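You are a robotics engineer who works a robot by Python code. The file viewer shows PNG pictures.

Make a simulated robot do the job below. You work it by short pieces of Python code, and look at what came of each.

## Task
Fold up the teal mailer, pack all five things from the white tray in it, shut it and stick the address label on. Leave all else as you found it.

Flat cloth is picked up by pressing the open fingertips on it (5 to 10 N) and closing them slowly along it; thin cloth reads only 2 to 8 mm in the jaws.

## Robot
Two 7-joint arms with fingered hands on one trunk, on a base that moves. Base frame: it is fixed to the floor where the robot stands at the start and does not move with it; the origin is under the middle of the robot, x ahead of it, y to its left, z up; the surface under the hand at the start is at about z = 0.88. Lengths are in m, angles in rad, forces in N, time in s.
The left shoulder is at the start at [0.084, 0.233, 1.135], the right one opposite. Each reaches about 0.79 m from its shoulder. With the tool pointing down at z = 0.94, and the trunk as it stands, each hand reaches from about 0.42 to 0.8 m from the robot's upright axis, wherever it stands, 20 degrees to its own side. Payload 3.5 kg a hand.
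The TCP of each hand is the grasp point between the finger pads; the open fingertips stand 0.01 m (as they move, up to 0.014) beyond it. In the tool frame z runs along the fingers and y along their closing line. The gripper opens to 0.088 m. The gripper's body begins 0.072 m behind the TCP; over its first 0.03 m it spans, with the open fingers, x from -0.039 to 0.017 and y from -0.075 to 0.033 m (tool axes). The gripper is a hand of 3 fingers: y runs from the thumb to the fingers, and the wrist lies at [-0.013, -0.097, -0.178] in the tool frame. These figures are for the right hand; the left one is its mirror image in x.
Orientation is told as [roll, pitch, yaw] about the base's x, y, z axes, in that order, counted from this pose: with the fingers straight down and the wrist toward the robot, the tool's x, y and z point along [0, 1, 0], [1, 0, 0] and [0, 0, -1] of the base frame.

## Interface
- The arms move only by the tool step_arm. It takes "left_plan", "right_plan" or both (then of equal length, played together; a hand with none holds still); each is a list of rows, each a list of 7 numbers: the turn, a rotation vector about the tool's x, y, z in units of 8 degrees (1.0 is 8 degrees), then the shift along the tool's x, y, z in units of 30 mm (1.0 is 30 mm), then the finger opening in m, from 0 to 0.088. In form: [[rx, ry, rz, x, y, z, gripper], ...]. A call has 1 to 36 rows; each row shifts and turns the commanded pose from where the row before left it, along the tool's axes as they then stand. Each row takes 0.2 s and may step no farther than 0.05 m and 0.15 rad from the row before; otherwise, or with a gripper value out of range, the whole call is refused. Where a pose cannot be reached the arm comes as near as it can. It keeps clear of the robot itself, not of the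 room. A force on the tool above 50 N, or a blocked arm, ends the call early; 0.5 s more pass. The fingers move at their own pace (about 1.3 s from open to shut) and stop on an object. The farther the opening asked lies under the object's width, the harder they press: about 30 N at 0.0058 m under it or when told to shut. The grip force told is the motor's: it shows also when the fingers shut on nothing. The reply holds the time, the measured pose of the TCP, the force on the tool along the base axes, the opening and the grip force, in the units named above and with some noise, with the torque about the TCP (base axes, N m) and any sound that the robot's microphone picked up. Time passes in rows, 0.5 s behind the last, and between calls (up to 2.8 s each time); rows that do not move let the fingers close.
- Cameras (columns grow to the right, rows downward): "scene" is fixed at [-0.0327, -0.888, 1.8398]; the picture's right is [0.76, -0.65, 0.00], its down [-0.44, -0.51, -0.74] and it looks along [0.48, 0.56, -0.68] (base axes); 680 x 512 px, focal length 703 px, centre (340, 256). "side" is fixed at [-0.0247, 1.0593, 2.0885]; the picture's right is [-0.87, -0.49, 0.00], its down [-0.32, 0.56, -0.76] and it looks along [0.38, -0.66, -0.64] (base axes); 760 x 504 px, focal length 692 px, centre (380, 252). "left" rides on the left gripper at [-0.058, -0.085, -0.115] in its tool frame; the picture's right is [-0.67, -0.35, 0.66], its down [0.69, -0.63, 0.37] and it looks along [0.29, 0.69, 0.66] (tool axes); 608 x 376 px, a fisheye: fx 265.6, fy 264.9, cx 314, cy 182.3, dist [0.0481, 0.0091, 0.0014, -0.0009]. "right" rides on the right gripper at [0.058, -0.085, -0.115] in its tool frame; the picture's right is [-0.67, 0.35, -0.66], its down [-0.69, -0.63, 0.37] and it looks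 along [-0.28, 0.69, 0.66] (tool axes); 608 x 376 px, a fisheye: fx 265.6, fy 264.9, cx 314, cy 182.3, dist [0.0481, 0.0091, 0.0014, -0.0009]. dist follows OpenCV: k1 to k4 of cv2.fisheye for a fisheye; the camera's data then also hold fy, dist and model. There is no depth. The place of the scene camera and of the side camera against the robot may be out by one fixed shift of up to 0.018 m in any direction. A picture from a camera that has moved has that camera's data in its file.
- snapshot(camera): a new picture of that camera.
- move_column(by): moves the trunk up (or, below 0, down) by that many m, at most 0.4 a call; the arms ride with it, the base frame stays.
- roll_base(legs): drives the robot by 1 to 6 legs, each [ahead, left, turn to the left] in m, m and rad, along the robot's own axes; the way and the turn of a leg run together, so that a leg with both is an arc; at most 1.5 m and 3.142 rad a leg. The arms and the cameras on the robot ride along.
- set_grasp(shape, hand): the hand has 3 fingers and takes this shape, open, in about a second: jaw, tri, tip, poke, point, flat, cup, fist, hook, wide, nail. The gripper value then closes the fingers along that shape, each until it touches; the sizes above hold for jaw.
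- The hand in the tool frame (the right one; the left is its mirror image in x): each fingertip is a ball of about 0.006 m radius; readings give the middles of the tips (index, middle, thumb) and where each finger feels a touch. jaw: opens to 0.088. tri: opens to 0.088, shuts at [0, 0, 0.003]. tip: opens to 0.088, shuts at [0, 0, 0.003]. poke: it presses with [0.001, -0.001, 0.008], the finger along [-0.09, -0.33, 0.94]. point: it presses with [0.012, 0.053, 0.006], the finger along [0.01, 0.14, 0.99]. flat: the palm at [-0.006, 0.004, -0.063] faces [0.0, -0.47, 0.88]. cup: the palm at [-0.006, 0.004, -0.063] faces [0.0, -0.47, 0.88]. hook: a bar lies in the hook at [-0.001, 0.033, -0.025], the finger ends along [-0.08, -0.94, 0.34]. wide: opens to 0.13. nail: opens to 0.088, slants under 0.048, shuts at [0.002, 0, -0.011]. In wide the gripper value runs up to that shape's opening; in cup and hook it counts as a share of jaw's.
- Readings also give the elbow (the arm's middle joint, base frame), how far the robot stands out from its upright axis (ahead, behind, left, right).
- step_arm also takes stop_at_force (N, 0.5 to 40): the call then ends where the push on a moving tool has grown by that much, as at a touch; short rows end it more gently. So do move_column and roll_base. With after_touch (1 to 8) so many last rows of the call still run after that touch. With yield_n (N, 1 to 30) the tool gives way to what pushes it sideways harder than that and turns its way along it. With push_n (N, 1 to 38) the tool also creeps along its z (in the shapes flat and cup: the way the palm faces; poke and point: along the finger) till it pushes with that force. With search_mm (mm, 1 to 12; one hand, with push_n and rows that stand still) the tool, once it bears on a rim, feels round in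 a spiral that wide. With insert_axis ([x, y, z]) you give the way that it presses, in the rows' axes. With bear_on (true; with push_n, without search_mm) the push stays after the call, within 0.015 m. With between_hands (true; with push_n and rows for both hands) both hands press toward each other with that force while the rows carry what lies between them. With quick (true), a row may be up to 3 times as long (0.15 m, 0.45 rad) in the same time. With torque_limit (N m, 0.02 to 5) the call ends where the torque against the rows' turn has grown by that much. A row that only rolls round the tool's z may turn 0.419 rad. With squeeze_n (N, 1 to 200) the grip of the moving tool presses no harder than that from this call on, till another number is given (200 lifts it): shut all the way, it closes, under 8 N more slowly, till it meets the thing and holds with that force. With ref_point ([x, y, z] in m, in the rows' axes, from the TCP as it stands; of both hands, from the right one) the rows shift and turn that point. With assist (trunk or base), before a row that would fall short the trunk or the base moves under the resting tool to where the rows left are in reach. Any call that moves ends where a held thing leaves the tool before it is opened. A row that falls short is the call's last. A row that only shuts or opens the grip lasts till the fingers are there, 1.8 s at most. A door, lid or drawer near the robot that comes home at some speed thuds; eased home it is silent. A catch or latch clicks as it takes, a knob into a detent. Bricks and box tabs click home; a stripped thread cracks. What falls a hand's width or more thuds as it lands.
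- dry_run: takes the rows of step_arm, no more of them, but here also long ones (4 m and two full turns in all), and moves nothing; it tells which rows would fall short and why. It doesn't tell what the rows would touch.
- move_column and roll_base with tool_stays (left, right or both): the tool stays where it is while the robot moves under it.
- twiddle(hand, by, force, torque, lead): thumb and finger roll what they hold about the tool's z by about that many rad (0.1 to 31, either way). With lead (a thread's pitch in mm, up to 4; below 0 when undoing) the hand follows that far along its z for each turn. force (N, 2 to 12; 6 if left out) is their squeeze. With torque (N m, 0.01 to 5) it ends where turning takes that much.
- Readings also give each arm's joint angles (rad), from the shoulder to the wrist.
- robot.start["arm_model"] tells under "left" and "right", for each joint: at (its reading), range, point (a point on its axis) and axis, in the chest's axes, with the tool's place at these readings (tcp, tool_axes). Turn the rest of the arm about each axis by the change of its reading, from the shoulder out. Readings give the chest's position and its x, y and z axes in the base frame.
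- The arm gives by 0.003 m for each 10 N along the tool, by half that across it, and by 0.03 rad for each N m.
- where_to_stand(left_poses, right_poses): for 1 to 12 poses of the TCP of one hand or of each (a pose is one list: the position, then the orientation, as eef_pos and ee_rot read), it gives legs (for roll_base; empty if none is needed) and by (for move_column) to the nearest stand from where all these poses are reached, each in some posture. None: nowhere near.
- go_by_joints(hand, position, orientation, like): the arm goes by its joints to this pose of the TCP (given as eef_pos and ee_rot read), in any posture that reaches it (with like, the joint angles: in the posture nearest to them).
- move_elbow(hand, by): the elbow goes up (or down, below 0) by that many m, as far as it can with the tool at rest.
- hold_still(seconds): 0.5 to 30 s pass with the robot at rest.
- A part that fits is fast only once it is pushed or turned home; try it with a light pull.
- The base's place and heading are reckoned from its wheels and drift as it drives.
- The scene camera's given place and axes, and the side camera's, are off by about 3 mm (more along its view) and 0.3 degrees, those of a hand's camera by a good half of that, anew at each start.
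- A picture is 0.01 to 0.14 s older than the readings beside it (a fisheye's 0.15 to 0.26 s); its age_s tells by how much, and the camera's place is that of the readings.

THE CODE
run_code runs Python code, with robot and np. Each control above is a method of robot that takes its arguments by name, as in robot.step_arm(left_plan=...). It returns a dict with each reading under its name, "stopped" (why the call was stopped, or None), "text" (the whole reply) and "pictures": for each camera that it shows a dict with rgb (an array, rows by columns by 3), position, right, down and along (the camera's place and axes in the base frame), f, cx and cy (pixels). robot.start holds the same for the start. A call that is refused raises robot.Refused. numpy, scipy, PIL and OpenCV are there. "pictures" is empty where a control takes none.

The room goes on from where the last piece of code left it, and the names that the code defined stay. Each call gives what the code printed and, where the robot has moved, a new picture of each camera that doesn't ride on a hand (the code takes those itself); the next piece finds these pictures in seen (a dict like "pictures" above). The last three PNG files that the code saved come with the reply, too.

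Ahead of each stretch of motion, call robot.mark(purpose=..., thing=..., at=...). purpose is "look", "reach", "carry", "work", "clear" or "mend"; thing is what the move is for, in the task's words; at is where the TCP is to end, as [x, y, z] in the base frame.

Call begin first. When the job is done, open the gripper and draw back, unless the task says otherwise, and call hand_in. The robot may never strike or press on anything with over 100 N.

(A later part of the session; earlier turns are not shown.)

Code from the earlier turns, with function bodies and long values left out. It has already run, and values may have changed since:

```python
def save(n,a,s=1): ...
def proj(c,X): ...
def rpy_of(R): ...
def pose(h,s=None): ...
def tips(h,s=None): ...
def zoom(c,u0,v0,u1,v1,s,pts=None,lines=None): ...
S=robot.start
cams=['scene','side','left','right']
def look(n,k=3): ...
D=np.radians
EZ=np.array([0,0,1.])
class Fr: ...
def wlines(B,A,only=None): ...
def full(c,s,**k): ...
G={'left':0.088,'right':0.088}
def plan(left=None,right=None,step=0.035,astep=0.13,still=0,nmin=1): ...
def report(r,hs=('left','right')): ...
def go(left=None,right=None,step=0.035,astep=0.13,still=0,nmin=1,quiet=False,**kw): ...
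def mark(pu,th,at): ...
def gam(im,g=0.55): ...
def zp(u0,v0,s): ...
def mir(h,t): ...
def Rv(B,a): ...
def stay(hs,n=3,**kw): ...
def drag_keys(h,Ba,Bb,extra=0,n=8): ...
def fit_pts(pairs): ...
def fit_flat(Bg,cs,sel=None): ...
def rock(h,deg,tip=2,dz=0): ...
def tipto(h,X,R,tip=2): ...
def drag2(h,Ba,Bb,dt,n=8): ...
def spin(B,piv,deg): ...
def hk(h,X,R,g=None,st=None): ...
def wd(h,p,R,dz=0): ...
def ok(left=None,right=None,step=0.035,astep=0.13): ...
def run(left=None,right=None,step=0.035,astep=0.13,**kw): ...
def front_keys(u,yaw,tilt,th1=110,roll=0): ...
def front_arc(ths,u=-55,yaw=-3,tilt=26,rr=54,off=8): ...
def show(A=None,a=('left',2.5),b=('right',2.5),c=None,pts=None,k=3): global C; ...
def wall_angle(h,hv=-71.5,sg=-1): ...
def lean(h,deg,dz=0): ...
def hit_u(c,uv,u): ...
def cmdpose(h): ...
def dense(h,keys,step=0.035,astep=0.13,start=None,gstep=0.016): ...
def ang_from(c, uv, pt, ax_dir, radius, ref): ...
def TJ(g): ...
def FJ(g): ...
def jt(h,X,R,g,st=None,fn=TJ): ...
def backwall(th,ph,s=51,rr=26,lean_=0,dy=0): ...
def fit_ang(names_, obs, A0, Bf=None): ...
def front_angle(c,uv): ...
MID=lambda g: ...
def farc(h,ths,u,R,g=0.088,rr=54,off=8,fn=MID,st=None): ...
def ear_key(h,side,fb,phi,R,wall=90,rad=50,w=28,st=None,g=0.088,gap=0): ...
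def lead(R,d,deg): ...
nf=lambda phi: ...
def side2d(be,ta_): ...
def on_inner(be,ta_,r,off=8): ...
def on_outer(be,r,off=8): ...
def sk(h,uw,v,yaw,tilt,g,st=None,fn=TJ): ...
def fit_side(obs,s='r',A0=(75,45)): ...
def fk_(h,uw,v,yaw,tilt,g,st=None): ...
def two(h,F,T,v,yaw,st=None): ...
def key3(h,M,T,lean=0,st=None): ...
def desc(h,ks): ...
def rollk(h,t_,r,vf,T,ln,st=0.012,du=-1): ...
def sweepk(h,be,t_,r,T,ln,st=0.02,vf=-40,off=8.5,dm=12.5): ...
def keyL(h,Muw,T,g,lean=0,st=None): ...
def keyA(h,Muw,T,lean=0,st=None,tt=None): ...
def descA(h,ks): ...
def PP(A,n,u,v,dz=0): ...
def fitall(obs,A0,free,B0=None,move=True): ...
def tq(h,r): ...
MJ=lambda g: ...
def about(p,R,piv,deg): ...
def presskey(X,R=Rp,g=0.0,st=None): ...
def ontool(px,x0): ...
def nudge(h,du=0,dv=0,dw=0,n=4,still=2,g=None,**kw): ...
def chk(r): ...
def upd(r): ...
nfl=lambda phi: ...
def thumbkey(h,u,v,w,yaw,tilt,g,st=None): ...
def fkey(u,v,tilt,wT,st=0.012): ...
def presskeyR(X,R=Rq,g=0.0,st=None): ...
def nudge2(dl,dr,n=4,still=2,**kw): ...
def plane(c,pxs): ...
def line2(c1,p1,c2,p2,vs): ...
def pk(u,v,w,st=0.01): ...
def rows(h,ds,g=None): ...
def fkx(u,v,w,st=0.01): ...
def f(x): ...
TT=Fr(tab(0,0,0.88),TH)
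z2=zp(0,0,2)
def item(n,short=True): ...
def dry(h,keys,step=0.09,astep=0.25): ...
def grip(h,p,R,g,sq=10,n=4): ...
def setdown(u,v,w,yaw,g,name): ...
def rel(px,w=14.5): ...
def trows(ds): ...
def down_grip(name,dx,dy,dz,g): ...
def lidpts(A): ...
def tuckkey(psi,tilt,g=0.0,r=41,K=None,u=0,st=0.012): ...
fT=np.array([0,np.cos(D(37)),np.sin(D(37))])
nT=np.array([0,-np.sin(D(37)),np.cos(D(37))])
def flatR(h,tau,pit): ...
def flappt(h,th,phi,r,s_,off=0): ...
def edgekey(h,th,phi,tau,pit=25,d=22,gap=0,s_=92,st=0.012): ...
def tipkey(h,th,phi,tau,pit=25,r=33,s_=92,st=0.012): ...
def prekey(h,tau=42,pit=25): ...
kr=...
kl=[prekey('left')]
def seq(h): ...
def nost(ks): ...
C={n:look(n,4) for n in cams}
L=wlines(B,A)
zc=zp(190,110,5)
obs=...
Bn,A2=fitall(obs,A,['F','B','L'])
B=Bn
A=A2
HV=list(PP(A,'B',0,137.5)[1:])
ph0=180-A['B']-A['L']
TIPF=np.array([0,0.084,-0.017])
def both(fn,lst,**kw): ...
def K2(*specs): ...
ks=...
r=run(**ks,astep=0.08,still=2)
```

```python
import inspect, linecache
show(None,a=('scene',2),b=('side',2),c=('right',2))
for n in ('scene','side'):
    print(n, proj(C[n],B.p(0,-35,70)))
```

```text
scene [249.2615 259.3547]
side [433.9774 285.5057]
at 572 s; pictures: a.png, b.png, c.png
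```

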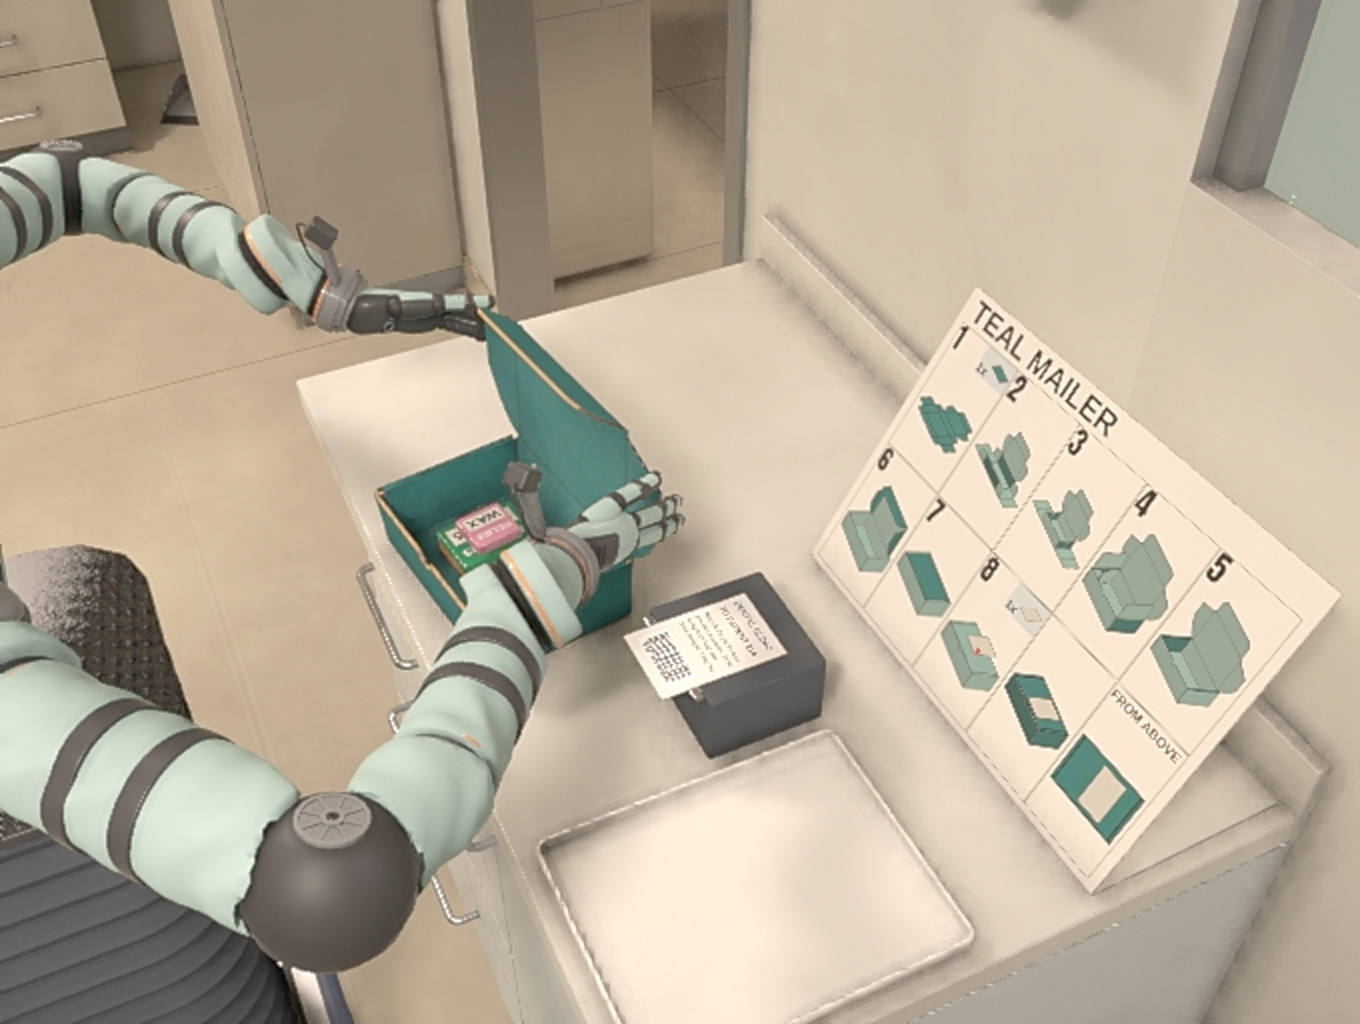

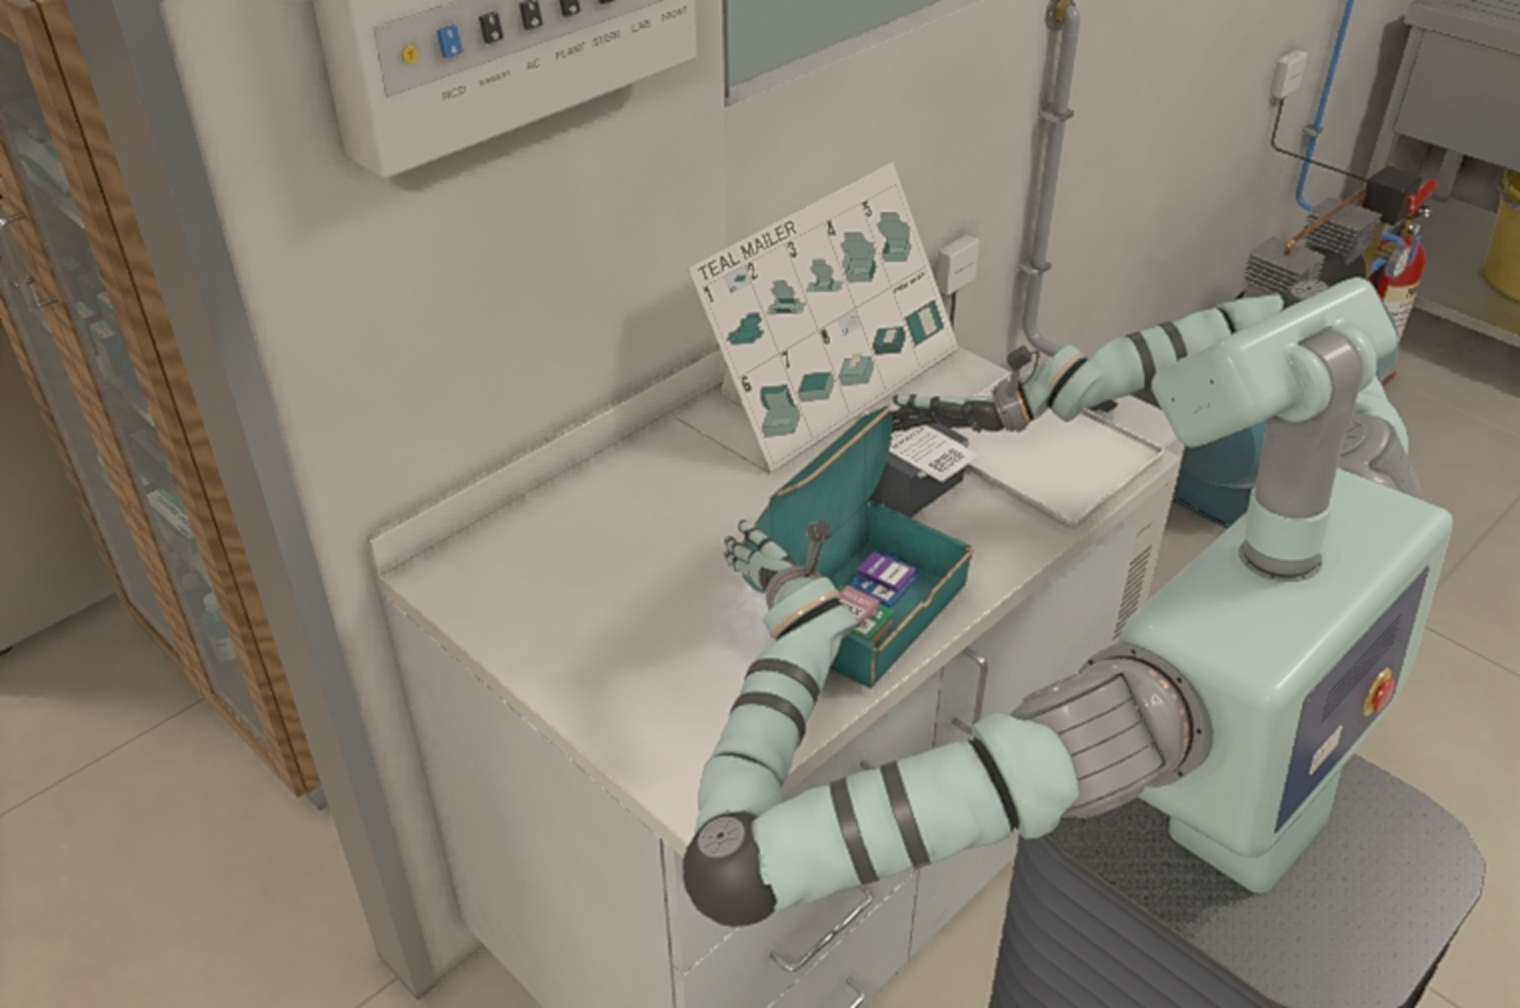

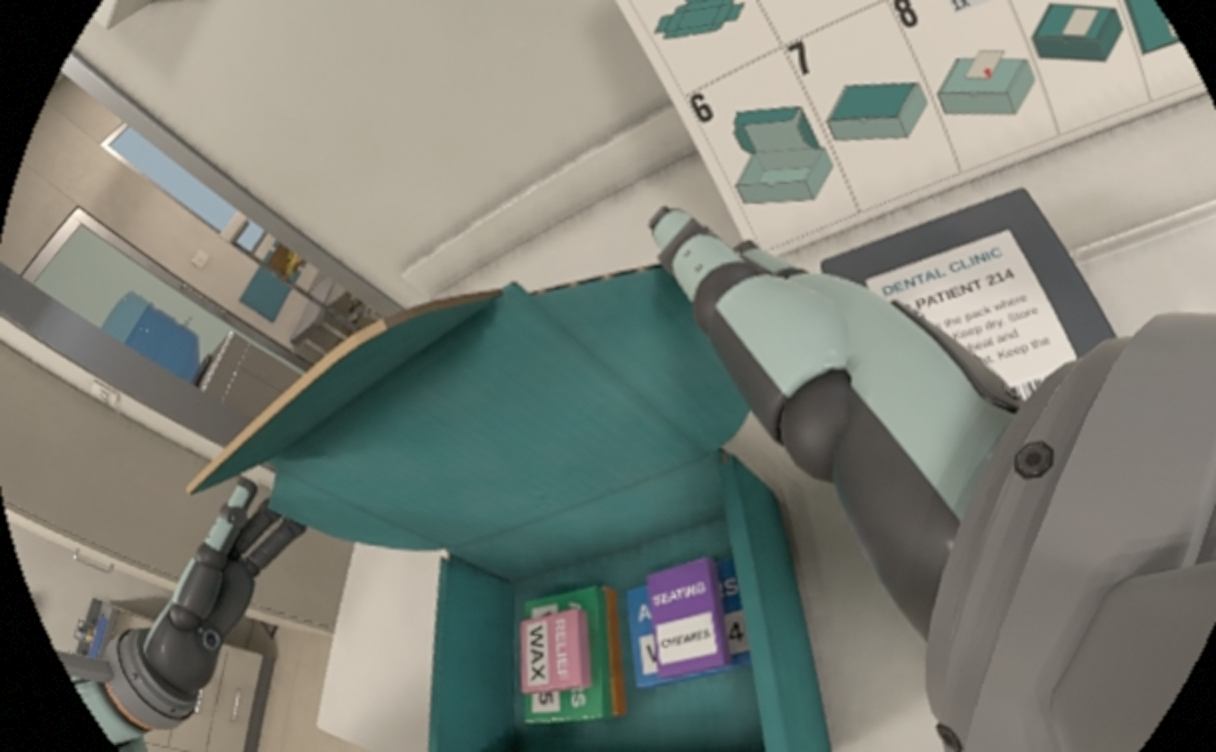

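```python
save('a.png',gam(zoom(C['scene'],170,130,360,340,5),0.7))
save('b.png',gam(zoom(C['side'],350,190,510,360,6),0.7))
save('c.png',gam(full(C['left'],2),0.7))
```

```text
at 572 s; pictures: a.png, b.png, c.png
```

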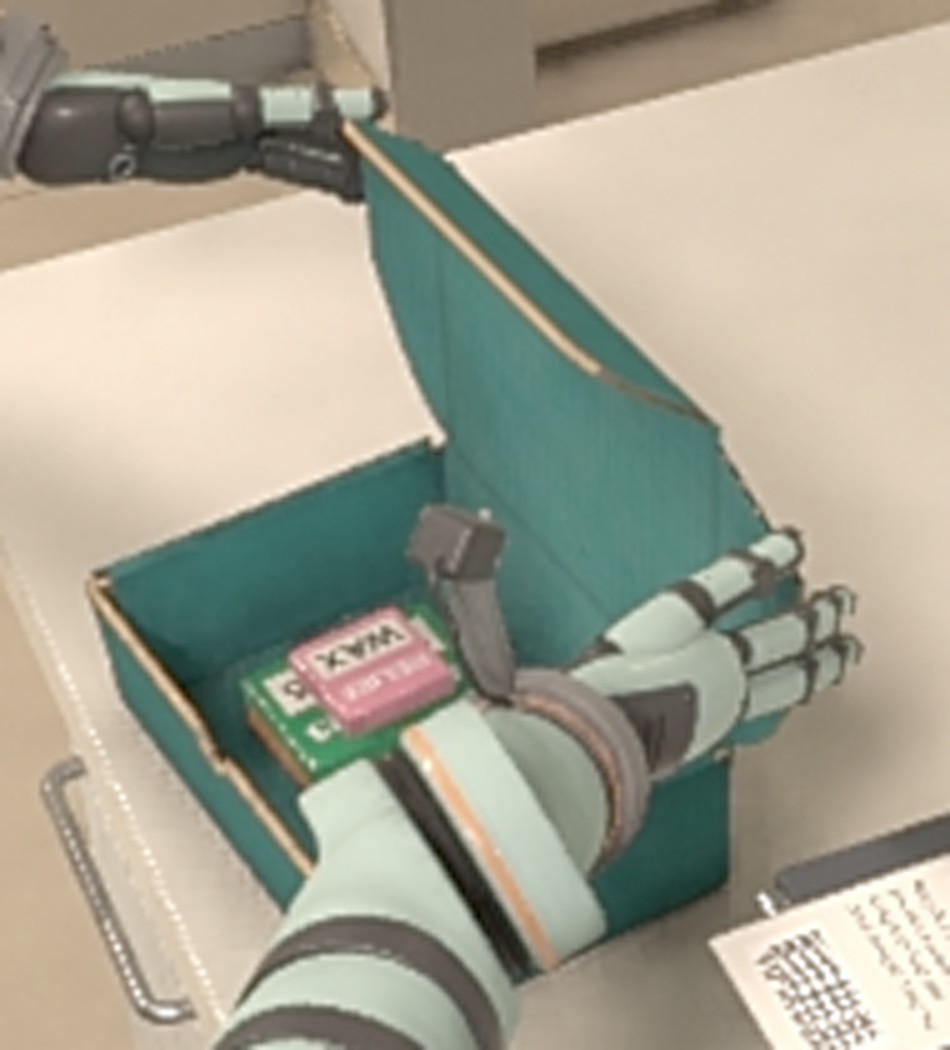

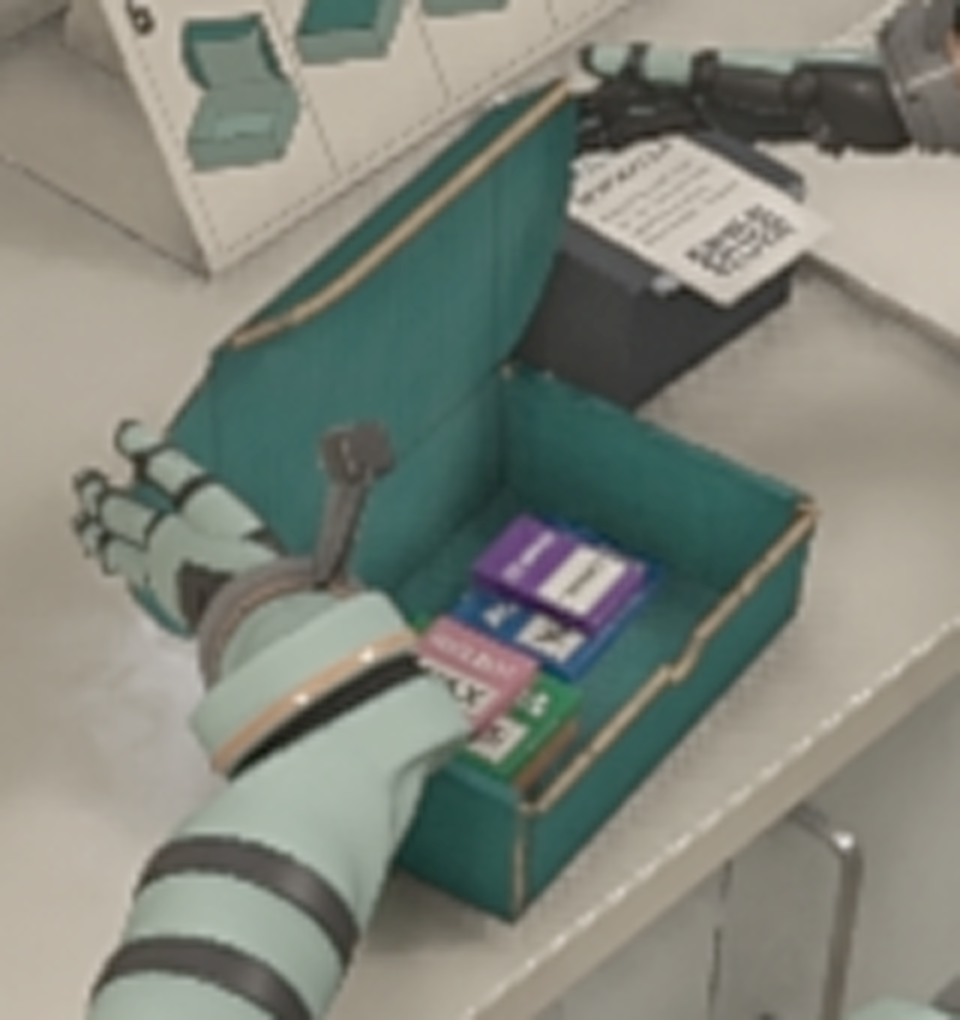

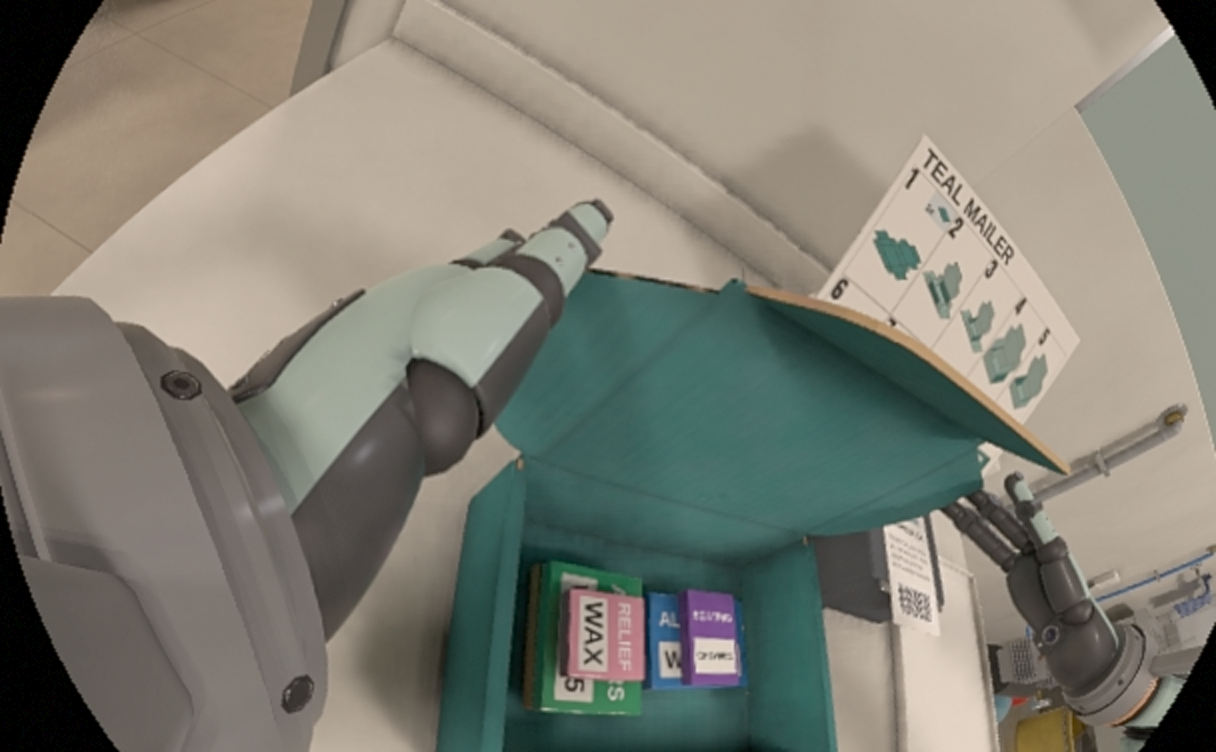

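```python
zs=zp(170,130,5); zd=zp(350,190,6)
obs=[(C['scene'],zs(95,585),('F',-106,-136)),(C['scene'],zs(728,885),('floor',109,73,-3)),(C['scene'],zs(718,428),('L',97.5,276.5)),
(C['scene'],zs(722,755),('B',106,137.5)),(C['scene'],zs(437,443),('B',-106,137.5)),
(C['side'],zd(812,510),('F',106,-136)),(C['side'],zd(528,812),('F',-106,-136)),(C['side'],zd(515,920),('floor',-109,-73,-3)),(C['side'],zd(213,355),('L',-97.5,276.5)),(C['side'],zd(507,370),('B',106,137.5)),
(C['right'],z2(513,284),('L',97.5,276.5)),(C['right'],z2(726,453),('B',106,137.5)),(C['right'],z2(445,553),('B',-106,137.5)),(C['right'],z2(272,505),('fll',-153,250)),(C['right'],z2(275,462),('L',-97.5,276.5)),
(C['left'],z2(735,281),('L',-97.5,276.5)),(C['left'],z2(520,463),('B',-106,137.5)),(C['left'],z2(805,540),('B',106,137.5)),(C['left'],z2(982,485),('flr',153,250)),(C['left'],z2(980,445),('L',97.5,276.5))]
A1=dict(A); A1.update(L=-5,flr=3,fll=3)
Bn,An=fitall(obs,A1,['F','B','L','flr','fll'])
print(TT.inv(Bn.o), np.degrees(Bn.hd-TT.hd))
Bold=B; B=Bn; A=An
for h in ('left','right'): print(h,B.inv(pose(h)[0]),tips(h))
L=wlines(B,A)
save('a.png',gam(full(C['left'],2,lines=L),0.7));save('b.png',gam(full(C['right'],2,lines=L),0.7));save('c.png',gam(zoom(C['side'],350,190,510,360,6,lines=L),0.7))
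```

```text
shift [  2.1 -39.1   1.7] {'F': np.float64(88.6), 'B': np.float64(85.8), 'L': np.float64(1.2), 'flr': np.float64(-2.2), 'fll': np.float64(1.1)} res [[-1.3, -2.2], [-1.6, 0.5], [-0.7, -0.3], [-0.6, -1.7], [-0.2, -1.8], [-0.1, 0.6], [-0.9, 0.5], [-0.9, 3.4], [-1.6, 0.4], [-0.1, -0.1], [-1.7, -4.9], [-0.4, -1.7], [-1.0, -0.5], [-2.6, -0.9], [-5.8, -2.6], [-0.4, 3.1], [1.0, 0.3], [2.3, 1.8], [-0.1, 0.0], [3.1, 0.8]]
[386.6399 103.8498   0.    ] 8.040216191575254
left [-109.0777   31.4605  173.6   ] [[0.5885 0.0637 1.0406]
 [0.59   0.0638 1.0192]
 [0.5661 0.0722 1.0777]]
right [106.4856  27.0062 174.3   ] [[ 0.5407 -0.2222  1.041 ]
 [ 0.5423 -0.2234  1.0206]
 [ 0.5166 -0.2242  1.0798]]
at 572 s; pictures: a.png, b.png, c.png
```

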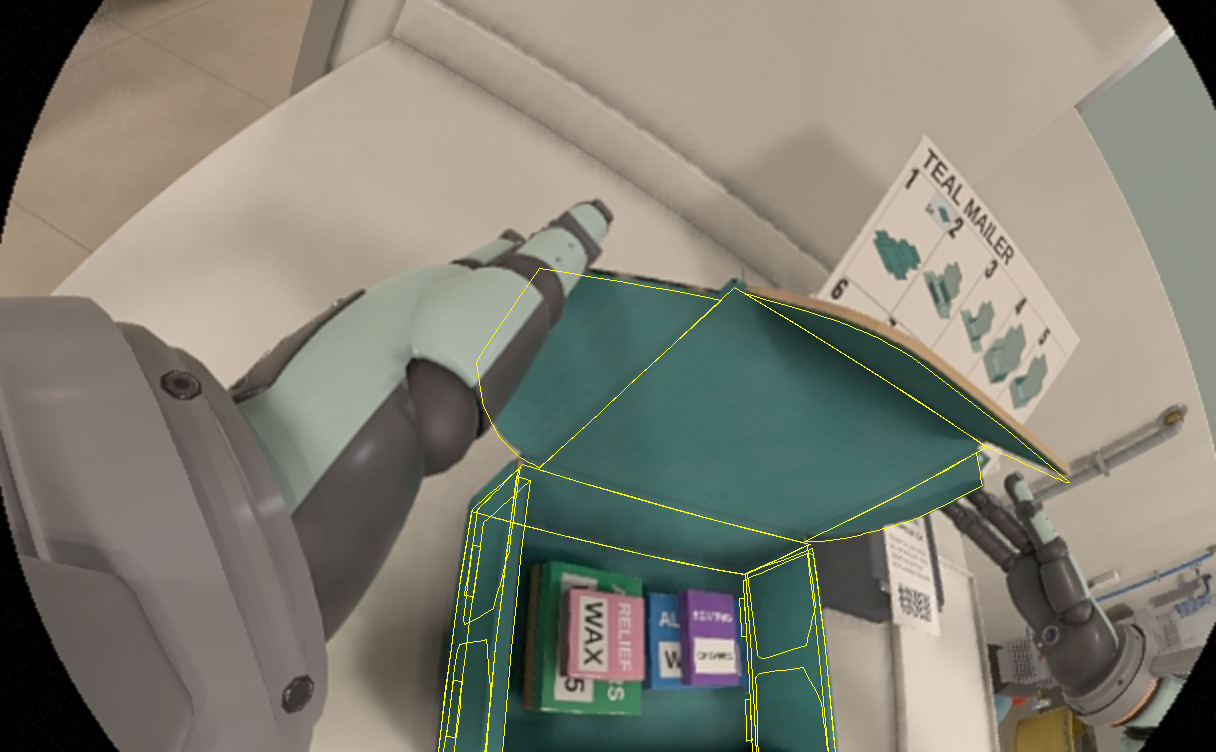

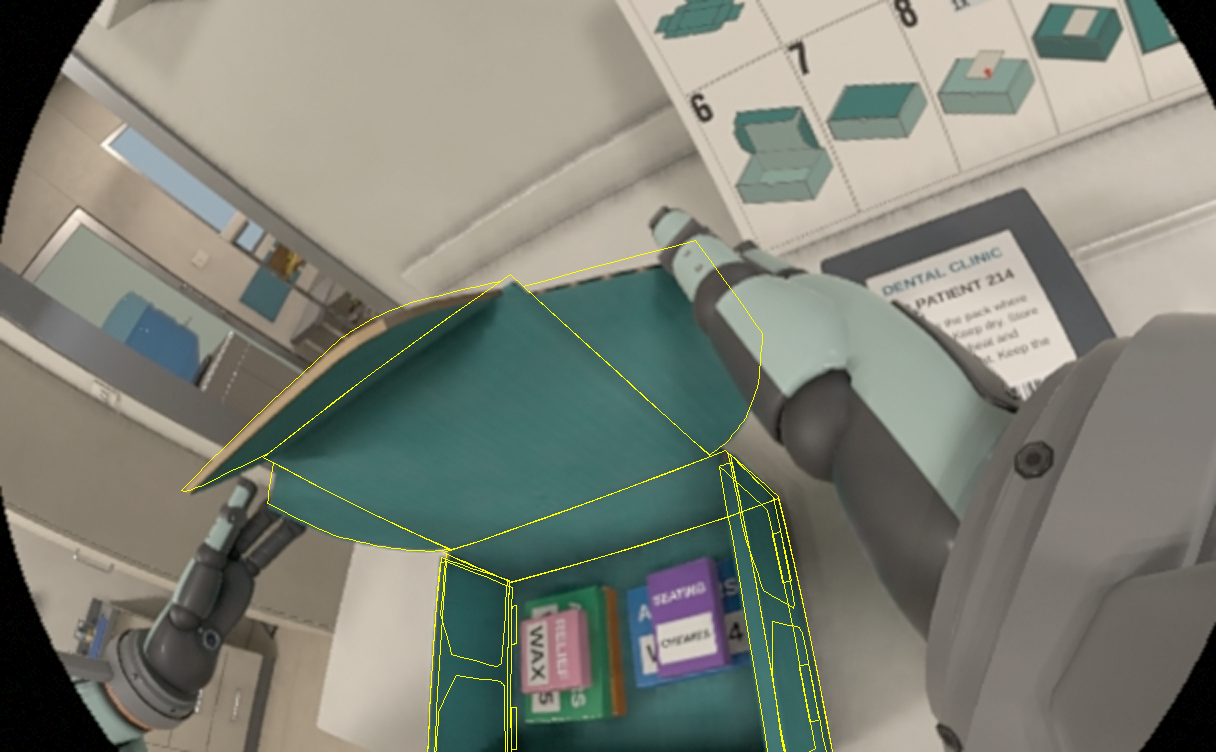

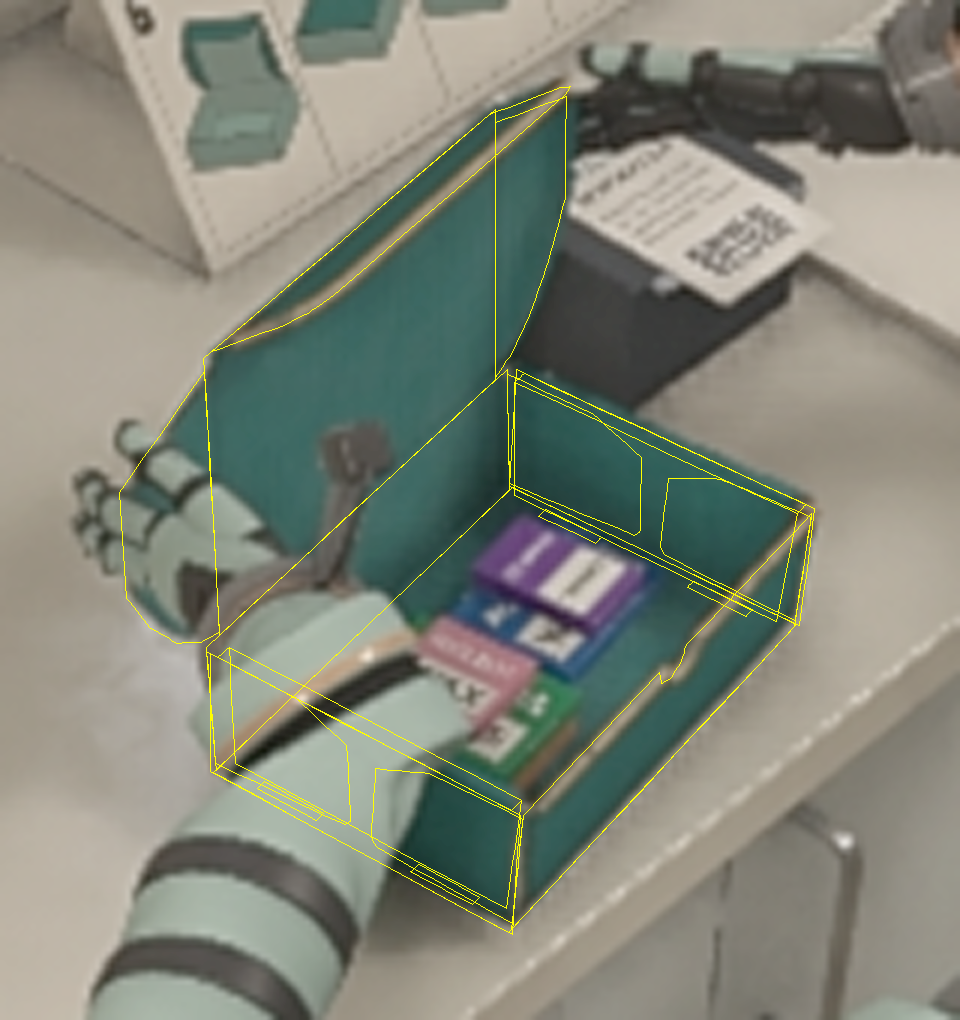

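```python
print(S['text'])
for h in ('left','right'):
    print(h,[B.inv(t).round(1) for t in tips(h)])
    p,R=pose(h); M=np.stack([B.u,B.v,EZ],1); print('f',(M.T@R@fT).round(2),'n',(M.T@R@nT).round(2))
for q in (('flr',153,250),('flr',153,198),('fll',-153,250),('fll',-153,198),('L',0,137.5),('L',0,276.5)): print(q,PP(A,*q).round(1))
```

```text
time_s: 572.4
left_eef_pos: [0.5098, 0.0392, 1.0536]
left_ee_rot: [-1.296, 0.343, 0.085]
left_ft_force: [0.8, 0.2, 0.6]
left_mean force: [0.38, 0.43, 0.11]
left_torque: [0.04, -0.01, -0.01]
left_grip_width: 0.0806
left_gripper_force: 0.1
left_shape: flat
left_fingertips: [[-0.0095, 0.0802, -0.0211], [0.0094, 0.0888, -0.0157], [-0.0333, 0.0474, -0.0386]]
left_joint angles: [0.777, 1.157, -0.799, 2.211, 0.728, -0.78, 2.747]
left_elbow: [0.3375, 0.4802, 1.1106]
right_eef_pos: [0.4745, -0.1735, 1.0543]
right_ee_rot: [1.299, 0.345, -0.429]
right_ft_force: [0.9, -1.1, 0.2]
right_mean force: [0.12, -0.77, 0.38]
right_torque: [0.0, -0.01, -0.04]
right_grip_width: 0.0805
right_gripper_force: 0.1
right_shape: flat
right_fingertips: [[0.0096, 0.0802, -0.0201], [-0.0083, 0.089, -0.0155], [0.0348, 0.0473, -0.0394]]
right_touch: [[0.0103, 0.065, -0.0293], -, -]
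right_joint angles: [1.18, 1.292, -1.276, 1.99, 0.967, -0.234, 2.347]
right_elbow: [0.0931, -0.451, 1.1946]
left joints allow a turn about the tool's z of: [6.283, -1.745]
right joints allow a turn about the tool's z of: [1.745, -6.283]
trunk travel left (down, up): [-0.27, 0.184]
robot x, y, heading: [0.0024, 0.0783, -0.281]
stands out: [0.611, 0.234, 0.552, 0.552]
chest position: [0.0035, 0.0771, 1.1944]
chest axes: [[0.9566, -0.2759, -0.0939], [0.2772, 0.9608, 0.0002], [0.0902, -0.0262, 0.9956]]
left [array([-144.6,  105.9,  160.6]), array([-144.9,  107.3,  139.2]), array([-149.8,   82.5,  197.7])]
f [ 0.41  0.81 -0.42] n [ 0.89 -0.45 -0.  ]
right [array([145.2,  99.5, 161. ]), array([146.2, 101.3, 140.6]), array([150.7,  76. , 199.8])]
f [-0.36  0.83 -0.42] n [-0.92 -0.4   0.  ]
('flr', 153, 250) [153.   84.5 181. ]
('flr', 153, 198) [153.   81.7 129.1]
('fll', -153, 250) [-153.    81.3  181.2]
('fll', -153, 198) [-153.    78.5  129.3]
('L', 0, 137.5) [ 0.  76.4 68.8]
('L', 0, 276.5) [  0.   83.8 207.6]
at 572 s; pictures: none, as the robot has not moved
```

```python
HV=[76.4,68.8]
def relkey(h,deg,du,dv,dw,piv,base=None):
    s=1 if h=='right' else -1
    p,R=base or pose(h); p2,R2=about(p,R,B.p(s*piv[0],piv[1],piv[2]),-s*deg)
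    return (p2+(B.u*(-s*du)+B.v*dv+EZ*dw)/1000,R2,0.088,0.008)
ks={h:[relkey(h,22,1,-1,0,(151,82,160)),relkey(h,22,5,-6,-2,(151,82,160))] for h in ('left','right')}
for h in ks: print(h,dry(h,ks[h]),wd(h,*ks[h][-1][:2]) if 0 else '')
pl=plan(ks['left'],ks['right'],0.02,0.1); print(len(pl['left_plan'])); print(np.round(pl['right_plan'],2))
```

```text
left every row is in reach 
right every row is in reach 
6
[[-0.3   0.11  0.08  0.04  0.05  0.09  0.09]
 [-0.61  0.23  0.17  0.09  0.1   0.18  0.09]
 [-0.61  0.23  0.17  0.08  0.08  0.19  0.09]
 [-0.61  0.23  0.17  0.08  0.06  0.2   0.09]
 [-0.37  0.14  0.1  -0.01 -0.05  0.14  0.09]
 [ 0.    0.    0.   -0.07 -0.1   0.02  0.09]]
at 572 s; pictures: scene, side
```

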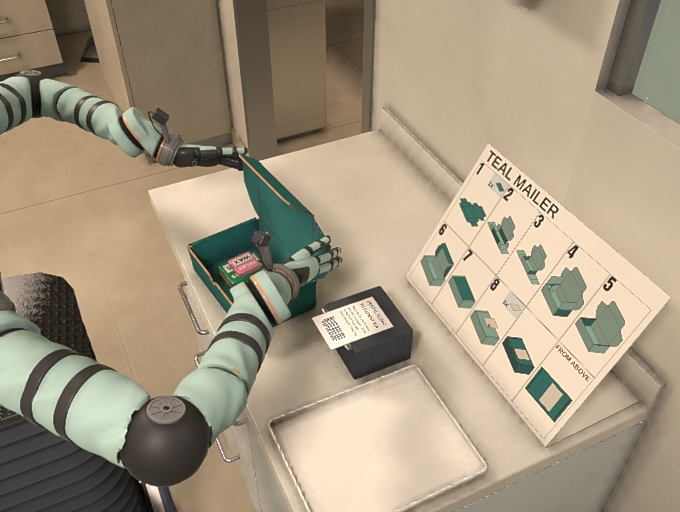

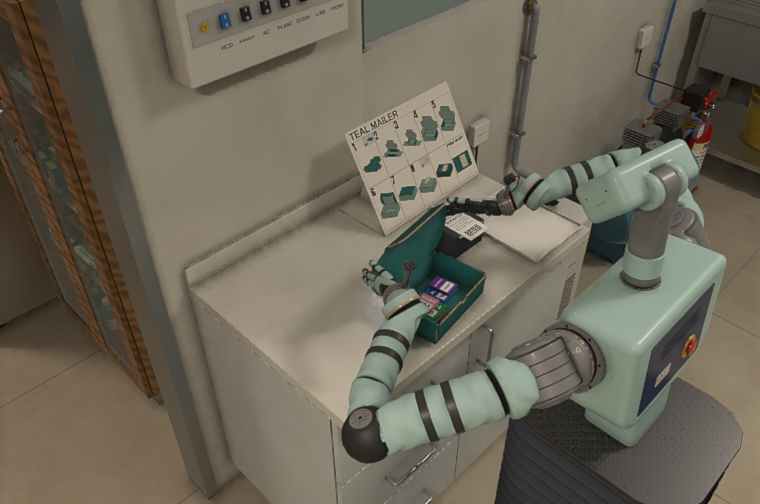

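```python
ks={h:[relkey(h,22,1,-1,0,(151,82,160))[:3]+(0.02,),relkey(h,22,5,-6,-2,(151,82,160))[:3]+(0.0017,)] for h in ('left','right')}
mark('work','lid flaps of the teal mailer',ks['right'][-1][0])
r=go(ks['left'],ks['right'],step=0.02,astep=0.11,still=2)
print(tq('left',r),tq('right',r)); print({k:v for k,v in r.items() if 'touch' in k})
show(A,a=('left',2),b=('right',2),c=('side',350,190,510,360,6))
```

```text
left tcp [-91.6  46.1 172.4] yaw 35.9 tilt -19.8 roll -74.3 F [-6.5  1.2  0.5] g 0.0806 0.0 tips [[-151.6, 101.0, 158.5], [-153.9, 102.2, 137.9], [-148.9, 77.5, 196.4]]
right tcp [ 87.  40. 172.] yaw -38.9 tilt -19.7 roll 74.2 F [3.2 0.7 0.2] g 0.0805 0.0 tips [[151.4, 91.4, 160.0], [154.7, 92.2, 138.3], [146.4, 68.4, 197.7]]
  | left_mean force: [1.12, 7.21, 1.51]
  | left_touch: [[-0.0081, 0.055, -0.0393], -, -]
  | right_mean force: [-0.68, -6.17, 1.47]
  | right_touch: [[0.0102, 0.0683, -0.0308], [-0.0093, 0.0744, -0.0259], -]
  | left joints allow a turn about the tool's z of: [1.396, -0.698]
  | right joints allow a turn about the tool's z of: [0.524, -5.934]
(array([-7.3,  0.1,  1.5]), array([0.05, 0.07, 0.17])) (array([6.2, 0.2, 1.5]), array([ 0.05, -0.1 , -0.15]))
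{'left_touch': [[-0.0081, 0.055, -0.0393], None, None], 'right_touch': [[0.0102, 0.0683, -0.0308], [-0.0093, 0.0744, -0.0259], None]}
at 575 s; pictures: scene, side, a.png, b.png, c.png
```

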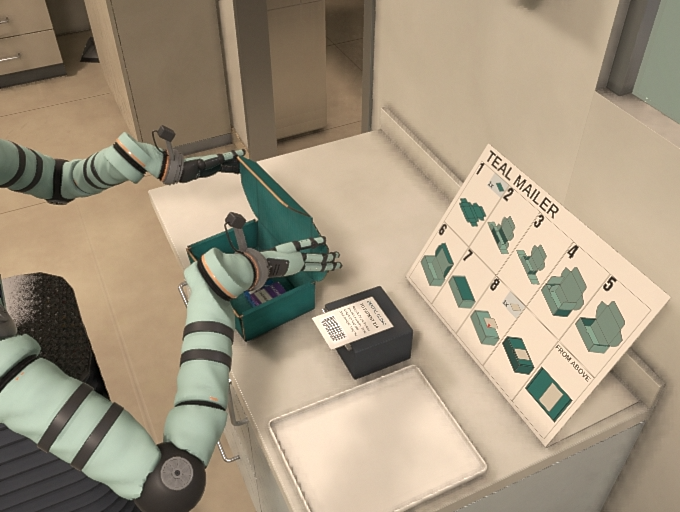

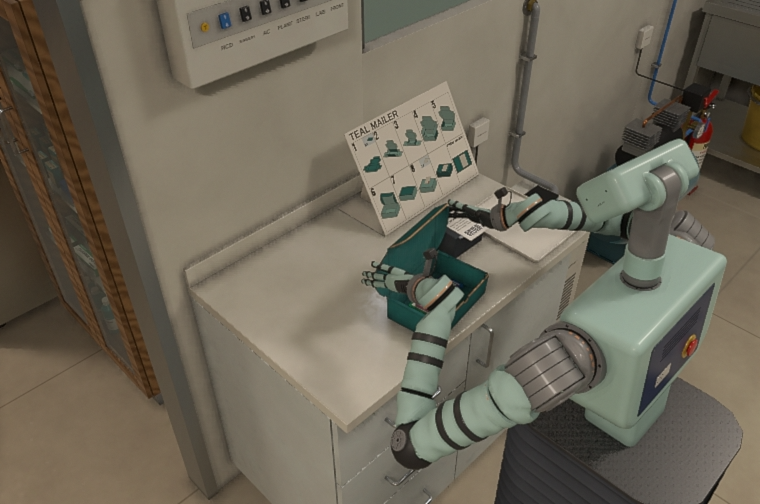

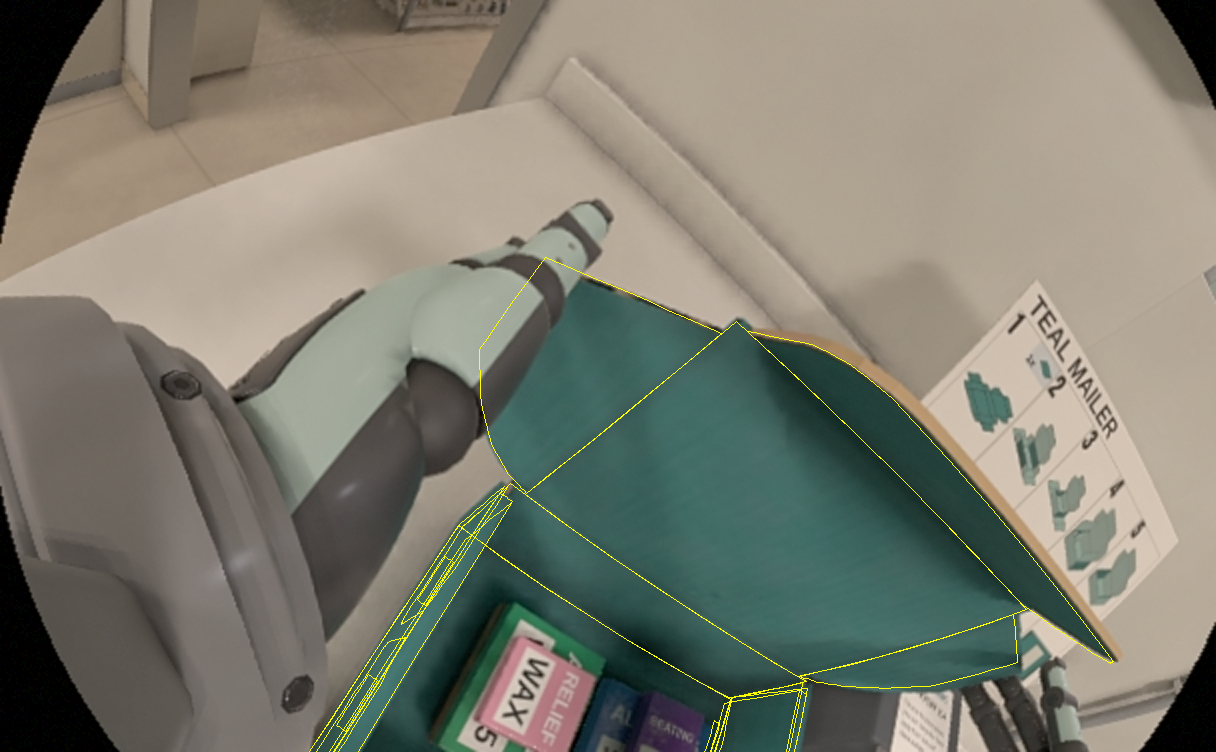

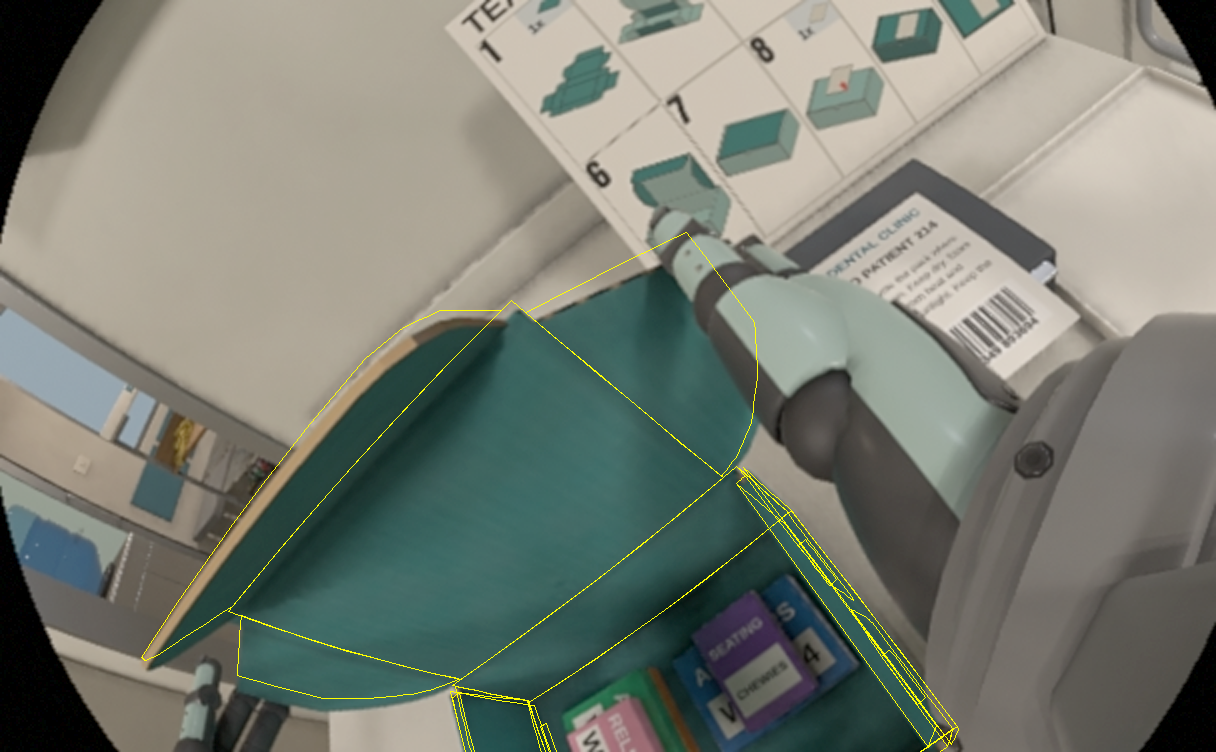

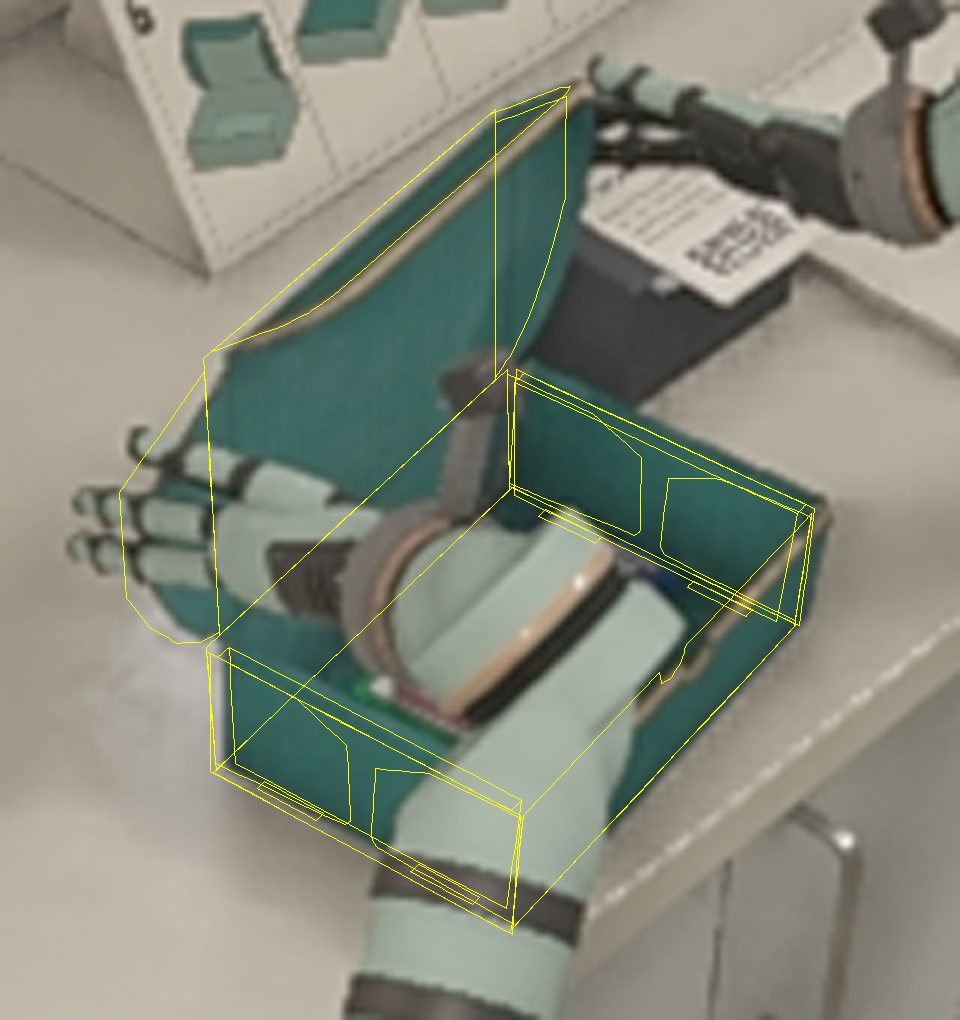

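```python
save('a.png',gam(zoom(C['left'],380,270,580,376,6),0.6))
save('b.png',gam(zoom(C['right'],50,270,280,376,5),0.6))
save('c.png',gam(zoom(C['scene'],170,130,360,350,5),0.7))
```

```text
at 575 s; pictures: a.png, b.png, c.png
```

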